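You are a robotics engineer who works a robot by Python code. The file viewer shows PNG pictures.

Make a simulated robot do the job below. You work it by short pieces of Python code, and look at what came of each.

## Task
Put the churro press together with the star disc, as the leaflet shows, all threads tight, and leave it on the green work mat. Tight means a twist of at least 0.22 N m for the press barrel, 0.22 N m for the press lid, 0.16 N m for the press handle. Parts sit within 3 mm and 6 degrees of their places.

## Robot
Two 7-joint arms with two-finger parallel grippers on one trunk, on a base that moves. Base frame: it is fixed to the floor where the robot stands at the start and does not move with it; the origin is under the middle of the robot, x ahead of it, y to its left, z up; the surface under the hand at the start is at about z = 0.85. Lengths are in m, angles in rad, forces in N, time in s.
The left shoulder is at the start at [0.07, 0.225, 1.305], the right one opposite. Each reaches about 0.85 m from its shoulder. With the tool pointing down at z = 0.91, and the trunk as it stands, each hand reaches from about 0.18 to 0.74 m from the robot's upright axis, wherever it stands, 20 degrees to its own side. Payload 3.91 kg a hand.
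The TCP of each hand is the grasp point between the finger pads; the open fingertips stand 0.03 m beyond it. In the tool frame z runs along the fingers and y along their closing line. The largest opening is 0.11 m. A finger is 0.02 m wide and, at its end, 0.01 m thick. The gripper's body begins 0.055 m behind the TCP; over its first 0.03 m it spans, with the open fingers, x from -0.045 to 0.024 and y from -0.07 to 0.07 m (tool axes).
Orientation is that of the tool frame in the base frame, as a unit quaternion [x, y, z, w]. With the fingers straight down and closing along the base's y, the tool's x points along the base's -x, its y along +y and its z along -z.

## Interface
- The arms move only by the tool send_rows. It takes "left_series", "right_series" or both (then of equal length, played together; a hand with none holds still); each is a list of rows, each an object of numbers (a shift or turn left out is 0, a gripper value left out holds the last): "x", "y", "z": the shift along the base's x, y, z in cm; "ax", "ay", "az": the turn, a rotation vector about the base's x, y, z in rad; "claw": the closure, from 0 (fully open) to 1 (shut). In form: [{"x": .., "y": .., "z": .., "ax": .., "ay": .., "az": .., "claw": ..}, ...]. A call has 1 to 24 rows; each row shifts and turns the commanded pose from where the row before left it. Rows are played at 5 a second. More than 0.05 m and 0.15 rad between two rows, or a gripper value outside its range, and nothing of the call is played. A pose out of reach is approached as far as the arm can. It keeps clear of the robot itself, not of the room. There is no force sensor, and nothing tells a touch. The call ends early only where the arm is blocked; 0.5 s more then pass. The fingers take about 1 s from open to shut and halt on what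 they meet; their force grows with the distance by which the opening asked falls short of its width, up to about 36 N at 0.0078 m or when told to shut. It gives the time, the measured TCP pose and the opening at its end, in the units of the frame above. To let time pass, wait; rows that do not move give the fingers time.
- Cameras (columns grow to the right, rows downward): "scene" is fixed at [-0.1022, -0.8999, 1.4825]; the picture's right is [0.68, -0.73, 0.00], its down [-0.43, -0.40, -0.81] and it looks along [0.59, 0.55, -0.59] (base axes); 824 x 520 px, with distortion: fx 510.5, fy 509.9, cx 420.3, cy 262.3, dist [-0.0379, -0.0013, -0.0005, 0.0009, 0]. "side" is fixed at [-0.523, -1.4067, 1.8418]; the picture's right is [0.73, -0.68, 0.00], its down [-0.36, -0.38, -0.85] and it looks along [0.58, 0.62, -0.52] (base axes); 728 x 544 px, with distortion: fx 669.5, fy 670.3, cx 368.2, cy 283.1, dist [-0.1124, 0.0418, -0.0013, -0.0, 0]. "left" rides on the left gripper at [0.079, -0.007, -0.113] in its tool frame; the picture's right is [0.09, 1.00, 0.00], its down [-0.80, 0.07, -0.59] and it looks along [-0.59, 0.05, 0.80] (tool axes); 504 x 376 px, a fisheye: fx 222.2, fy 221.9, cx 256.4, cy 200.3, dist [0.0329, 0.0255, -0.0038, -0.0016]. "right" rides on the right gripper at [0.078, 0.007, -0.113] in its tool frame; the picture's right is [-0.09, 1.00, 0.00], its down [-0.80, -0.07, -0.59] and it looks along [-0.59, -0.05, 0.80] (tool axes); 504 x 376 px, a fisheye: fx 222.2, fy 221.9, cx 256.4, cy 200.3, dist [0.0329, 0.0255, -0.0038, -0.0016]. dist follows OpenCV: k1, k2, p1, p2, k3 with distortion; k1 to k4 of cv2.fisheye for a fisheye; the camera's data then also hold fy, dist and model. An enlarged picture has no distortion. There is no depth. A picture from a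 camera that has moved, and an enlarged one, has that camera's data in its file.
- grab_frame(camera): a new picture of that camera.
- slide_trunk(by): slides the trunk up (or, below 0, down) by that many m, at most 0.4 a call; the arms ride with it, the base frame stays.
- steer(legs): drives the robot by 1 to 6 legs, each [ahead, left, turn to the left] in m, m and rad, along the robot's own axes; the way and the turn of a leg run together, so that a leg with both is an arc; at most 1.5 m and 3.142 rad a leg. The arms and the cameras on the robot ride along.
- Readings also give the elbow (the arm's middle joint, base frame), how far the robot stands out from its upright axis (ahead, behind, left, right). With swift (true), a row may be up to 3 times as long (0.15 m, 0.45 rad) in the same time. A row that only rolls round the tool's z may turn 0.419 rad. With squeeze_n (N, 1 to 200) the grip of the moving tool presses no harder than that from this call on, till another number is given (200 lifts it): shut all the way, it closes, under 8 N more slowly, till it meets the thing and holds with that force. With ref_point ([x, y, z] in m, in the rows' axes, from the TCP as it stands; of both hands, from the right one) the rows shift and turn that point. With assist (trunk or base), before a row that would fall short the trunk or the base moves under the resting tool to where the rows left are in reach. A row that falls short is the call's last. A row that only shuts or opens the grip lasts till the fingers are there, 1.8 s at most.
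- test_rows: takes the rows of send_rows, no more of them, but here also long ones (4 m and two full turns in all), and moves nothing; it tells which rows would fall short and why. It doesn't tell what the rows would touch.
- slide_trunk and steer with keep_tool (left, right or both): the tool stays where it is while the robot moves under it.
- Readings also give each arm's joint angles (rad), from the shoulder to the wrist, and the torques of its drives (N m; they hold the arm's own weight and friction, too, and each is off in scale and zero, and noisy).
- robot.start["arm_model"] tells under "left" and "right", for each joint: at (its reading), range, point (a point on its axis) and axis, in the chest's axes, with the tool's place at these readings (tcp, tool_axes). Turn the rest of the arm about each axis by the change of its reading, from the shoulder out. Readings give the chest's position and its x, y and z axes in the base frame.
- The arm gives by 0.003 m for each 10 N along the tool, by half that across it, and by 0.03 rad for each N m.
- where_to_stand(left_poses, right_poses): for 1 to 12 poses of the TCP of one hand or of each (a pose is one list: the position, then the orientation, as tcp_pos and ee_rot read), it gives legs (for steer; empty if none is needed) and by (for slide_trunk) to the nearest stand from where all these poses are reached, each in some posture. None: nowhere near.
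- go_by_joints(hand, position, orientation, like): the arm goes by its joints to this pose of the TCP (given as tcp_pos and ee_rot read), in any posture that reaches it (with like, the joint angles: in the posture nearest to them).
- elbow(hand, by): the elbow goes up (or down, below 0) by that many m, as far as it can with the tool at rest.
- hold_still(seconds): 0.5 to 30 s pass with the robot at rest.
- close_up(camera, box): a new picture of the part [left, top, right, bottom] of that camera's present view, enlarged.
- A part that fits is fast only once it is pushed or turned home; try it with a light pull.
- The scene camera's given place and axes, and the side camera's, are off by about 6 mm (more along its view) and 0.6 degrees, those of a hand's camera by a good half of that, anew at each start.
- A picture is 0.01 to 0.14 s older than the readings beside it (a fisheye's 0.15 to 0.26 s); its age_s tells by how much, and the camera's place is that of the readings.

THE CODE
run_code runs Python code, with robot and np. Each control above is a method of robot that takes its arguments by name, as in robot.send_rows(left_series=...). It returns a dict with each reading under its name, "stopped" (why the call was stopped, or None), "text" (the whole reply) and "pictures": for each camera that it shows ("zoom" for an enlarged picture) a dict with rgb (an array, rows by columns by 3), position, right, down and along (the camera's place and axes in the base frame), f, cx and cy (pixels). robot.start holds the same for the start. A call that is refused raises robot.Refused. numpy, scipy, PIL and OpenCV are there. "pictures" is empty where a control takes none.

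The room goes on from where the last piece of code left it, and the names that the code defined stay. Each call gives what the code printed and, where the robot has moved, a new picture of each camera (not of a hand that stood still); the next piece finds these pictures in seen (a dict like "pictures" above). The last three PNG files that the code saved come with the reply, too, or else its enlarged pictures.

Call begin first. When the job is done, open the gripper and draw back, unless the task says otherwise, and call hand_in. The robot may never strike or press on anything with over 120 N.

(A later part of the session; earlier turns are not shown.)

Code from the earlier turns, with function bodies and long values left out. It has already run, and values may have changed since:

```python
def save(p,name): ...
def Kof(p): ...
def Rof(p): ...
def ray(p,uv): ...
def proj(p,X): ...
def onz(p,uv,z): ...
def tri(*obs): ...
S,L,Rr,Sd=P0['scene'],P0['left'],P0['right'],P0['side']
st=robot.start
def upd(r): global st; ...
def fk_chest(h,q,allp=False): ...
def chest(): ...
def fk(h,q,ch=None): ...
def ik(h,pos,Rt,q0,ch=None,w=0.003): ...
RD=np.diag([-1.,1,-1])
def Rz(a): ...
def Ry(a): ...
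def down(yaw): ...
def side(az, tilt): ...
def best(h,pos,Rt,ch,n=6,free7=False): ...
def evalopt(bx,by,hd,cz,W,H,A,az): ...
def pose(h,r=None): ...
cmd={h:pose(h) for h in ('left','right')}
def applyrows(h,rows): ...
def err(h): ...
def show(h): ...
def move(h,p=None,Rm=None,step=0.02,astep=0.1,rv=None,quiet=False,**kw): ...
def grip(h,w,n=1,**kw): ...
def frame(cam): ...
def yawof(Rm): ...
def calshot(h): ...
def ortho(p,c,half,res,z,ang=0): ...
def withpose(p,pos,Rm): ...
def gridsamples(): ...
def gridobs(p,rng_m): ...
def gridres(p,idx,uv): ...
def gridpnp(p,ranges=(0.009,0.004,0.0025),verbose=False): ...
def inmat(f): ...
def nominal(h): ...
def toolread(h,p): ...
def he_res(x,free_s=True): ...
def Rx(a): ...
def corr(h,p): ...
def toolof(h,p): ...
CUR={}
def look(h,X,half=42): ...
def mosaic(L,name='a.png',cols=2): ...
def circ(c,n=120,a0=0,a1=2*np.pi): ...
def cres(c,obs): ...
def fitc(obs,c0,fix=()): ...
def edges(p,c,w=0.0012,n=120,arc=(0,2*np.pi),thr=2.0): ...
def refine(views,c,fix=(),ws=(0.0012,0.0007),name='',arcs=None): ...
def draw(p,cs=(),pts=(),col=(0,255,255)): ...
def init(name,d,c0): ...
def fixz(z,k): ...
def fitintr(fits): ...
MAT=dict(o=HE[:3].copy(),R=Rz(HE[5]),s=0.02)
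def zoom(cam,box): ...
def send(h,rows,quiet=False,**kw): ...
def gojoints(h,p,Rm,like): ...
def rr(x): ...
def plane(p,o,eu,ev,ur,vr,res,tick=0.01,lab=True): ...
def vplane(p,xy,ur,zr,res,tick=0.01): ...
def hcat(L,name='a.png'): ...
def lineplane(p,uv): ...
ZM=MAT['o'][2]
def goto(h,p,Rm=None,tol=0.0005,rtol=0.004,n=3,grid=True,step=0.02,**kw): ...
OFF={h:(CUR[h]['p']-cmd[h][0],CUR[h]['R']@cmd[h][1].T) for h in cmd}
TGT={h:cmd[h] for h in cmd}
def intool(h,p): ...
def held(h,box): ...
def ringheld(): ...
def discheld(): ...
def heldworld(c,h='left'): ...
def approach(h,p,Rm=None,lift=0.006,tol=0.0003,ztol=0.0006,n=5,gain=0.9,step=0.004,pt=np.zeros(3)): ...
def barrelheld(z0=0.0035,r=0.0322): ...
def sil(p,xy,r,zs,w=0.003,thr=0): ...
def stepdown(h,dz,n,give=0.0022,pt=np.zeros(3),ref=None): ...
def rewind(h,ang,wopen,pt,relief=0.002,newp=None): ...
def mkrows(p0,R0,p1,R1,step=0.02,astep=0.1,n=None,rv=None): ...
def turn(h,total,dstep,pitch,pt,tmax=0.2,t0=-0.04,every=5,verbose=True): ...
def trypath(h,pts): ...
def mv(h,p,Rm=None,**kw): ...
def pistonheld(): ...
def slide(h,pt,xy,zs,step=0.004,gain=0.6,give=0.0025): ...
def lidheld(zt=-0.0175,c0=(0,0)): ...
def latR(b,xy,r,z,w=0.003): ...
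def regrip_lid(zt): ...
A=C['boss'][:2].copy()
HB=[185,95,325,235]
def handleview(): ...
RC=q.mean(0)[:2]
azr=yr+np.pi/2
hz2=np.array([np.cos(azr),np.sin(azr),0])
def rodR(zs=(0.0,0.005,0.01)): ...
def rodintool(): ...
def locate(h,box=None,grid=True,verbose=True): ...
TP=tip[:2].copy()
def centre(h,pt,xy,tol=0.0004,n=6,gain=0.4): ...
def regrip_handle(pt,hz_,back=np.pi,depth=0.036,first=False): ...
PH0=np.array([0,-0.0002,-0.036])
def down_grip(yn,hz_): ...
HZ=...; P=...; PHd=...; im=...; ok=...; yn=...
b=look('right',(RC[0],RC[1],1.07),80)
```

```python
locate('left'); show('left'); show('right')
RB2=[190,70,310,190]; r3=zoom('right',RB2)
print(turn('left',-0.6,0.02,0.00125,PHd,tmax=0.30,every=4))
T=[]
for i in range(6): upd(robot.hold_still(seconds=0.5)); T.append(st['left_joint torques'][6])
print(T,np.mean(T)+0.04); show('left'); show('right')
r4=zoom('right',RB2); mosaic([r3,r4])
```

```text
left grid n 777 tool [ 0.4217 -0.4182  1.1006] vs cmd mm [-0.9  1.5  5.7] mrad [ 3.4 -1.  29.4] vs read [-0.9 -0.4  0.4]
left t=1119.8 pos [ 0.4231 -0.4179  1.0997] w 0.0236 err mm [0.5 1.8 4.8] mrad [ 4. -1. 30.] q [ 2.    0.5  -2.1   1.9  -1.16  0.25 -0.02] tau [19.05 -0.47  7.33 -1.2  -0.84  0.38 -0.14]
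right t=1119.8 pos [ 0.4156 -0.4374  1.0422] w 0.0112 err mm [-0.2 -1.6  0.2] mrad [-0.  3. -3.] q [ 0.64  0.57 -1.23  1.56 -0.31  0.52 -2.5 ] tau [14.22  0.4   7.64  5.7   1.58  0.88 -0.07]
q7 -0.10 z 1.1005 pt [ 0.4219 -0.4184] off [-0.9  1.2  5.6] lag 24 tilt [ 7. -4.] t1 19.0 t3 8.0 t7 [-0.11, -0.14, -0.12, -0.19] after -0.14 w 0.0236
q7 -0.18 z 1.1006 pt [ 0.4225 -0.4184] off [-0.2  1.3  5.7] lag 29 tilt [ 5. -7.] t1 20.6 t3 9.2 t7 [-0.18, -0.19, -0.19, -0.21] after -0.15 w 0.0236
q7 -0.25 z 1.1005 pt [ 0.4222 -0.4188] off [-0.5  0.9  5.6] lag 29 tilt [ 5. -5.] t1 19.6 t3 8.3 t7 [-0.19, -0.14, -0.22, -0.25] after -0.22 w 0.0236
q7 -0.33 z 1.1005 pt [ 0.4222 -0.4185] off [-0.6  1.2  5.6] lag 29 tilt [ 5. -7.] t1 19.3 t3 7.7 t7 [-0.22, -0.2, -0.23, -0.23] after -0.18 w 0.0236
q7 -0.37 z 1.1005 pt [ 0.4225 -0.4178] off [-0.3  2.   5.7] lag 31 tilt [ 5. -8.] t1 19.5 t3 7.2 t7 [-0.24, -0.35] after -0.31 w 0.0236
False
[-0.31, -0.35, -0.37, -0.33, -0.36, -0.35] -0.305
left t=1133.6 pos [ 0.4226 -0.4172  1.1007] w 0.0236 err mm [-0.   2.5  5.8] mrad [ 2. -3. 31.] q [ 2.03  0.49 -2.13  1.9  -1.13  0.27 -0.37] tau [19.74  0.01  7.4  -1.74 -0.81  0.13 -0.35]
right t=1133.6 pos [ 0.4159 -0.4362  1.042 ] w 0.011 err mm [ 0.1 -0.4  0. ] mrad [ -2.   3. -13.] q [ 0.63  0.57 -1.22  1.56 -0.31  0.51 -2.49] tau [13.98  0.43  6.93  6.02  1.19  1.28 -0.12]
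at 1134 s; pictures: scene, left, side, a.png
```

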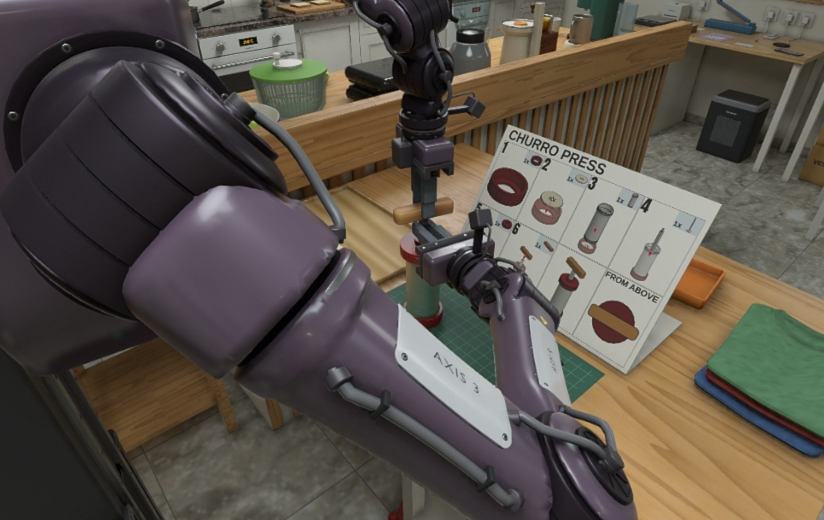

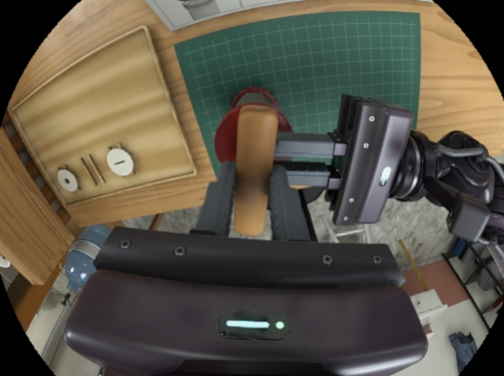

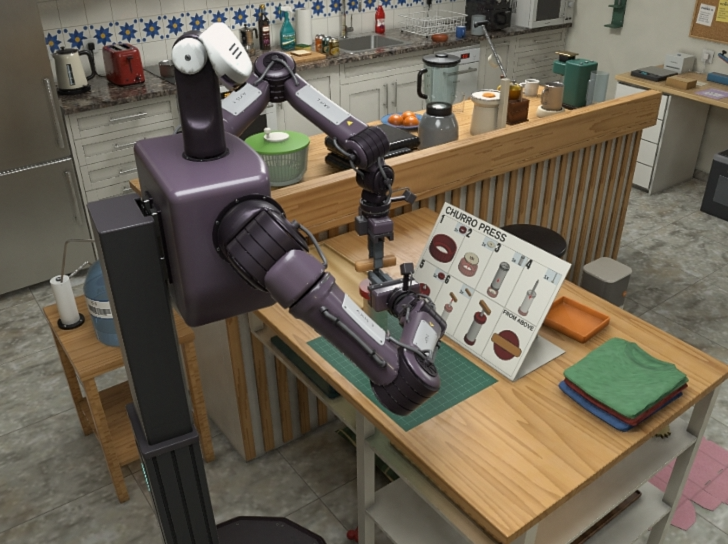

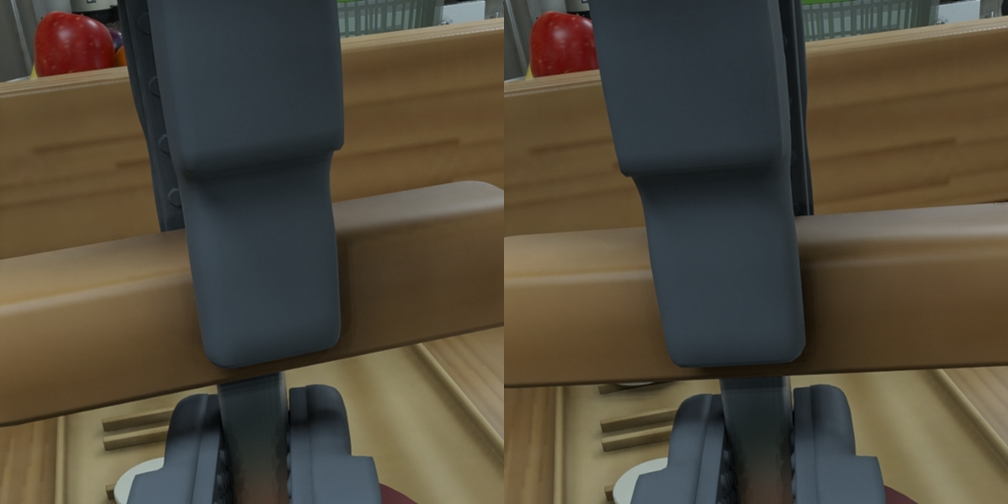

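```python
move('left',cmd['left'][0]+[0,0,0.001],Rz(0.012)@cmd['left'][1],quiet=True)
grip('left',0.045,n=2)
move('left',cmd['left'][0]+[0,0,0.07],step=0.01,quiet=True)
grip('right',0.04,n=3)
move('right',cmd['right'][0]-0.06*hz2,step=0.008,quiet=True)
move('right',cmd['right'][0]-0.08*hz2,step=0.015,quiet=True)
grip('right',0.11,quiet=True); grip('left',0.11,quiet=True)
locate('right',grid=False); OFF['right']=(CUR['right']['p']-cmd['right'][0],CUR['right']['R']@cmd['right'][1].T)
goto('right',np.r_[TP-0.17*hz2[:2],0.975],side(azr,0.0),n=1,step=0.015)
locate('left'); locate('right')
b=look('right',(TP[0],TP[1],1.045),50); b2=look('right',(TP[0],TP[1],0.96),105); a=look('left',(TP[0],TP[1],1.05),65)
hcat([a['rgb'],vplane(b,TP,(-0.06,0.06),(0.98,1.095),0.0002,0.005),vplane(b2,TP,(-0.06,0.06),(0.82,1.1),0.0004,0.01)])
```

```text
left t=1135.3 pos [ 0.4223 -0.417   1.1006] w 0.0454 err mm [-0.3  2.7  4.7] mrad [ 9. -0. 15.] q [ 2.03  0.49 -2.13  1.9  -1.13  0.27 -0.38] tau [21.52 -0.96  9.29 -2.62  0.03  0.1  -0.05]
right t=1138.3 pos [ 0.4164 -0.4378  1.0416] w 0.0404 err mm [ 0.6 -2.  -0.4] mrad [-0.  3. -3.] q [ 0.64  0.57 -1.22  1.56 -0.32  0.52 -2.49] tau [12.98 -0.29  6.26  6.31  1.11  0.84 -0.05]
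right grid n 0 tool [ 0.3721 -0.5696  1.0411] vs cmd mm [-1.4 -0.2 -0.9] mrad [ 1.   2.2 -1.2] vs read [0. 0. 0.]
right at [ 0.3713 -0.5799  0.9754] err mm [0.6 0.6 0.4] mrad [-0.5  0.4 -0.2] w 0.1095
left grid n 1083 tool [ 0.4217 -0.4184  1.1716] vs cmd mm [-0.9  1.3  5.8] mrad [ 9.7  0.7 14.4] vs read [-0.5 -0.1 -0.7]
right grid n 400 tool [ 0.3715 -0.58    0.9754] vs cmd mm [-0.6  0.3 -0.4] mrad [-0.1  2.7 -1.4] vs read [0.1 0.6 0.8]
at 1149 s; pictures: scene, right, left, side, a.png
```

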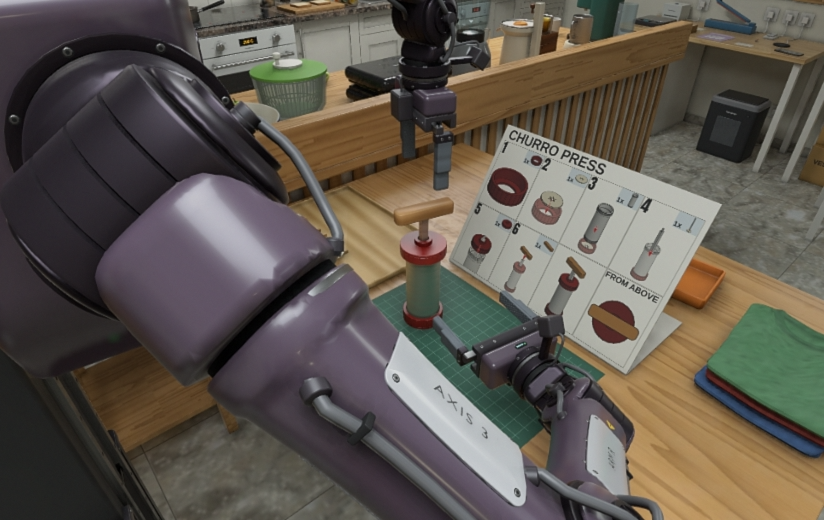

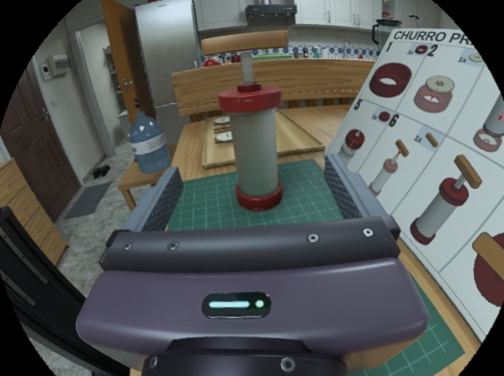

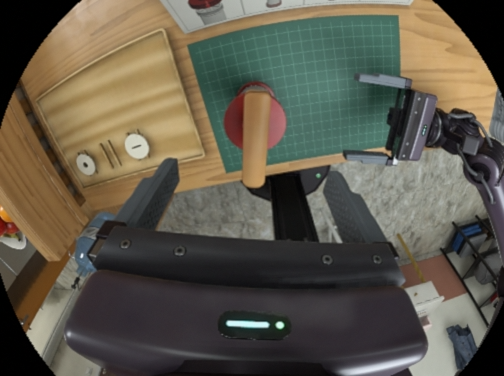

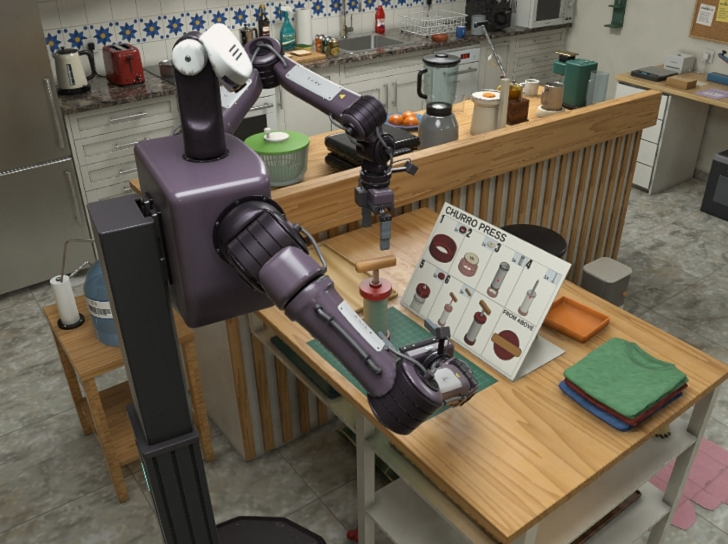

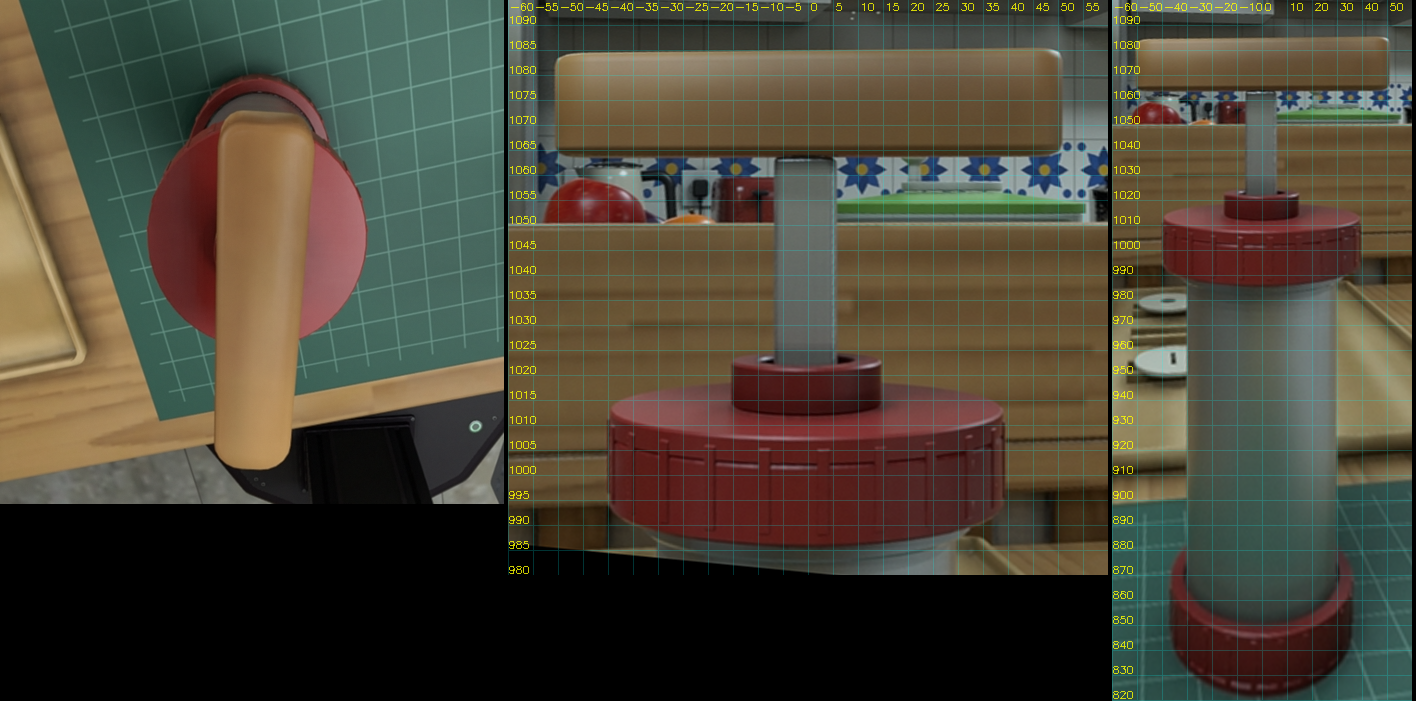

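```python
OFF['left']=(CUR['left']['p']-cmd['left'][0],CUR['left']['R']@cmd['left'][1].T)
TGT['left']=(CUR['left']['p'],CUR['left']['R'])
mv('left',(0.40,-0.20,1.20),step=0.025)
mv('right',(0.34,-0.68,1.03),side(azr,0.1),step=0.02)
upd(robot.hold_still(seconds=3))
locate('left'); locate('right')
s1=frame('scene'); z=zoom('scene',[330,180,520,350])
b=look('right',(TP[0],TP[1],0.96),70)
for nm,X in (('slot',(0.4269,-0.1518,0.865)),('round',(0.4455,0.0197,0.865))):
    now=refine([look('left',X)],np.r_[X[0],X[1]+0.003,0.865,0.0297],ws=(0.005,0.002,0.001),fix=(2,3),name=nm+' now')
    was=refine([corr('left',L)],np.r_[X[0],X[1]+0.003,0.865,0.0297],ws=(0.005,0.003),fix=(2,3),name=nm+' at start')
cb=refine([b],np.r_[A,0.8723,0.0359],ws=(0.002,0.001),fix=(2,3),name='ring',arcs=[(azr+1.7,azr+4.6)])
print('ring from the grid corner, mm',np.round((np.r_[cb[:2],ZM]-MAT['o'])@MAT['R']*1000))
save(np.hstack([S['rgb'],s1['rgb']]),'a.png'); hcat([z['rgb'],b['rgb']],'b.png')
```

```text
left t=1151.7 pos [ 0.3999 -0.2008  1.1992] w 0.1097 err mm [-1.   0.5  4.9] mrad [ 9. -0. 15.] q [ 2.71  1.15 -2.5   2.19 -1.48  0.4  -0.87] tau [ 11.82 -12.25   9.07  -3.18   0.04   0.12  -0.07]
right t=1153.4 pos [ 0.3398 -0.6823  1.0299] w 0.1095 err mm [-1.  -1.9 -0.6] mrad [3. 0. 0.] q [ 0.62  1.13 -1.21  1.6  -0.37  0.99 -2.52] tau [11.46  6.5   6.84  3.19  0.81  0.93 -0.09]
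left grid n 481 tool [ 0.3986 -0.2008  1.1983] vs cmd mm [-2.4  0.5  4. ] mrad [ 9.   0.5 14.4] vs read [-0.3  0.  -0.6]
right grid n 656 tool [ 0.3406 -0.6806  1.0294] vs cmd mm [-0.2 -0.2 -1.1] mrad [ 2.9  1.7 -0.8] vs read [0.6 0.1 0.6]
slot now [ 0.4258 -0.1464  0.865   0.0297] D=59.40 [(120, 0.06)]
slot at start [ 0.4244 -0.1479  0.865   0.0297] D=59.40 [(120, 0.36)]
round now [0.4451 0.0226 0.865  0.0297] D=59.40 [(120, 0.1)]
round at start [0.4437 0.021  0.865  0.0297] D=59.40 [(120, 0.53)]
ring [ 0.4213 -0.4194  0.8723  0.0359] D=71.80 [(111, 0.15)]
ring from the grid corner, mm [-114.  -79.    0.]
at 1157 s; pictures: scene, right, left, side, a.png, b.png
```

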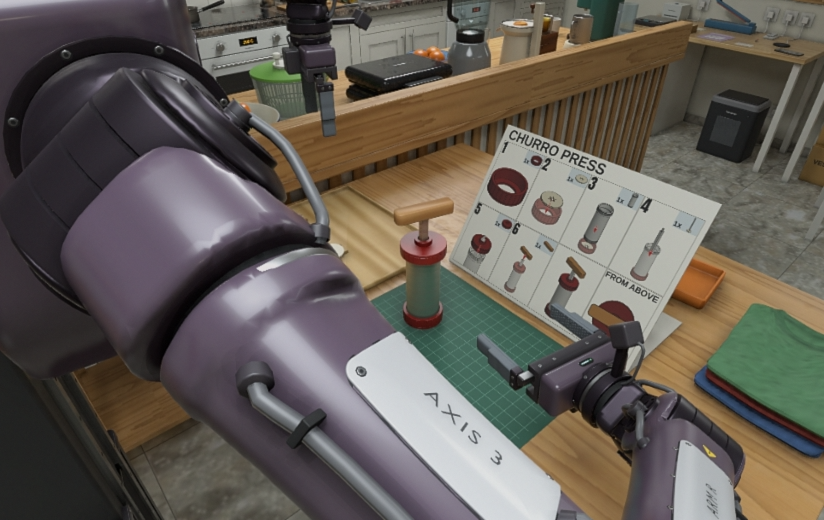

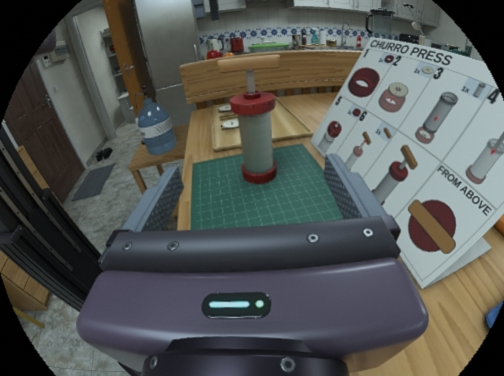

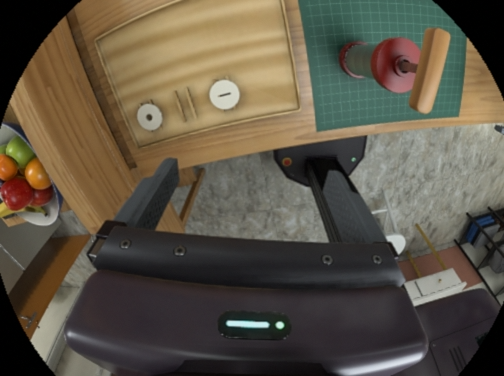

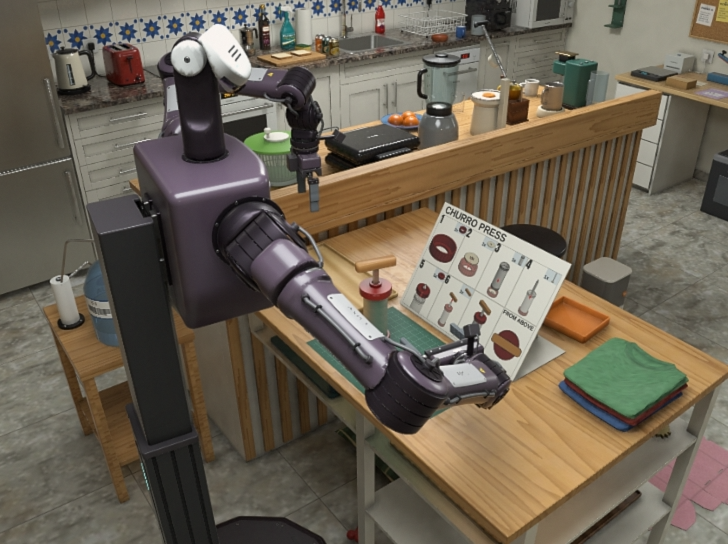

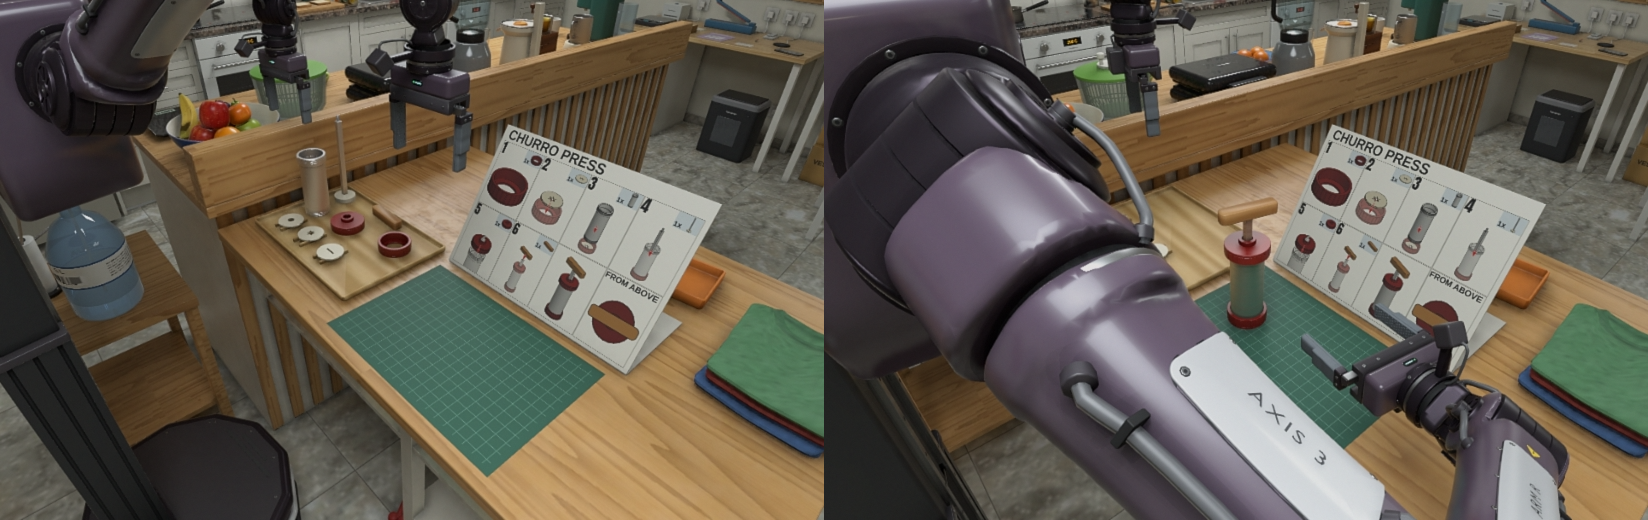

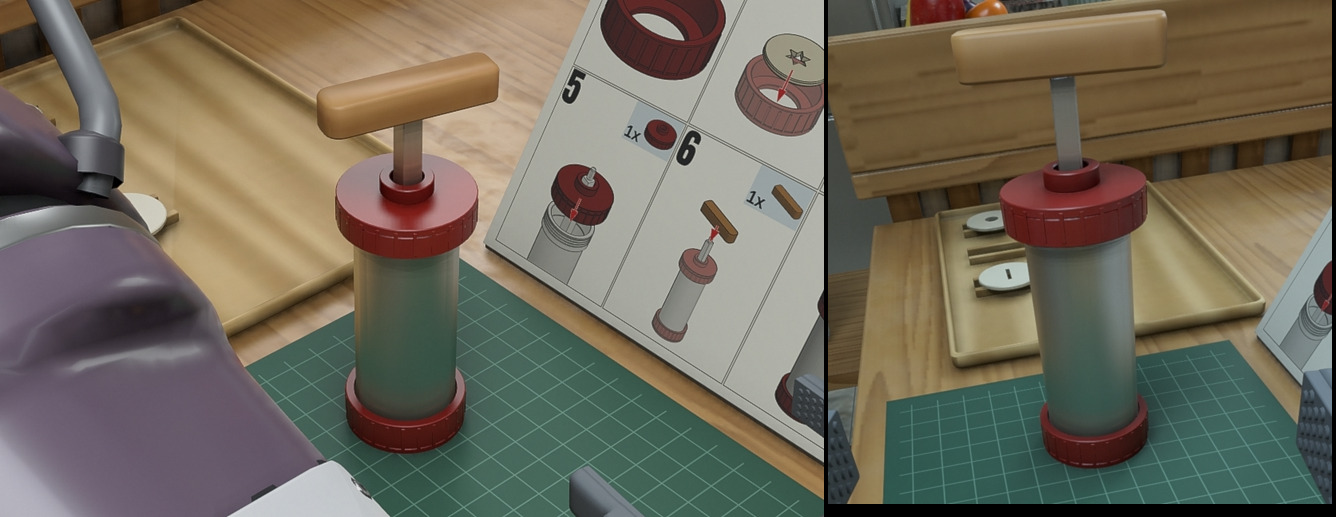

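Request:
hand_in()

```text
Handed in.
```

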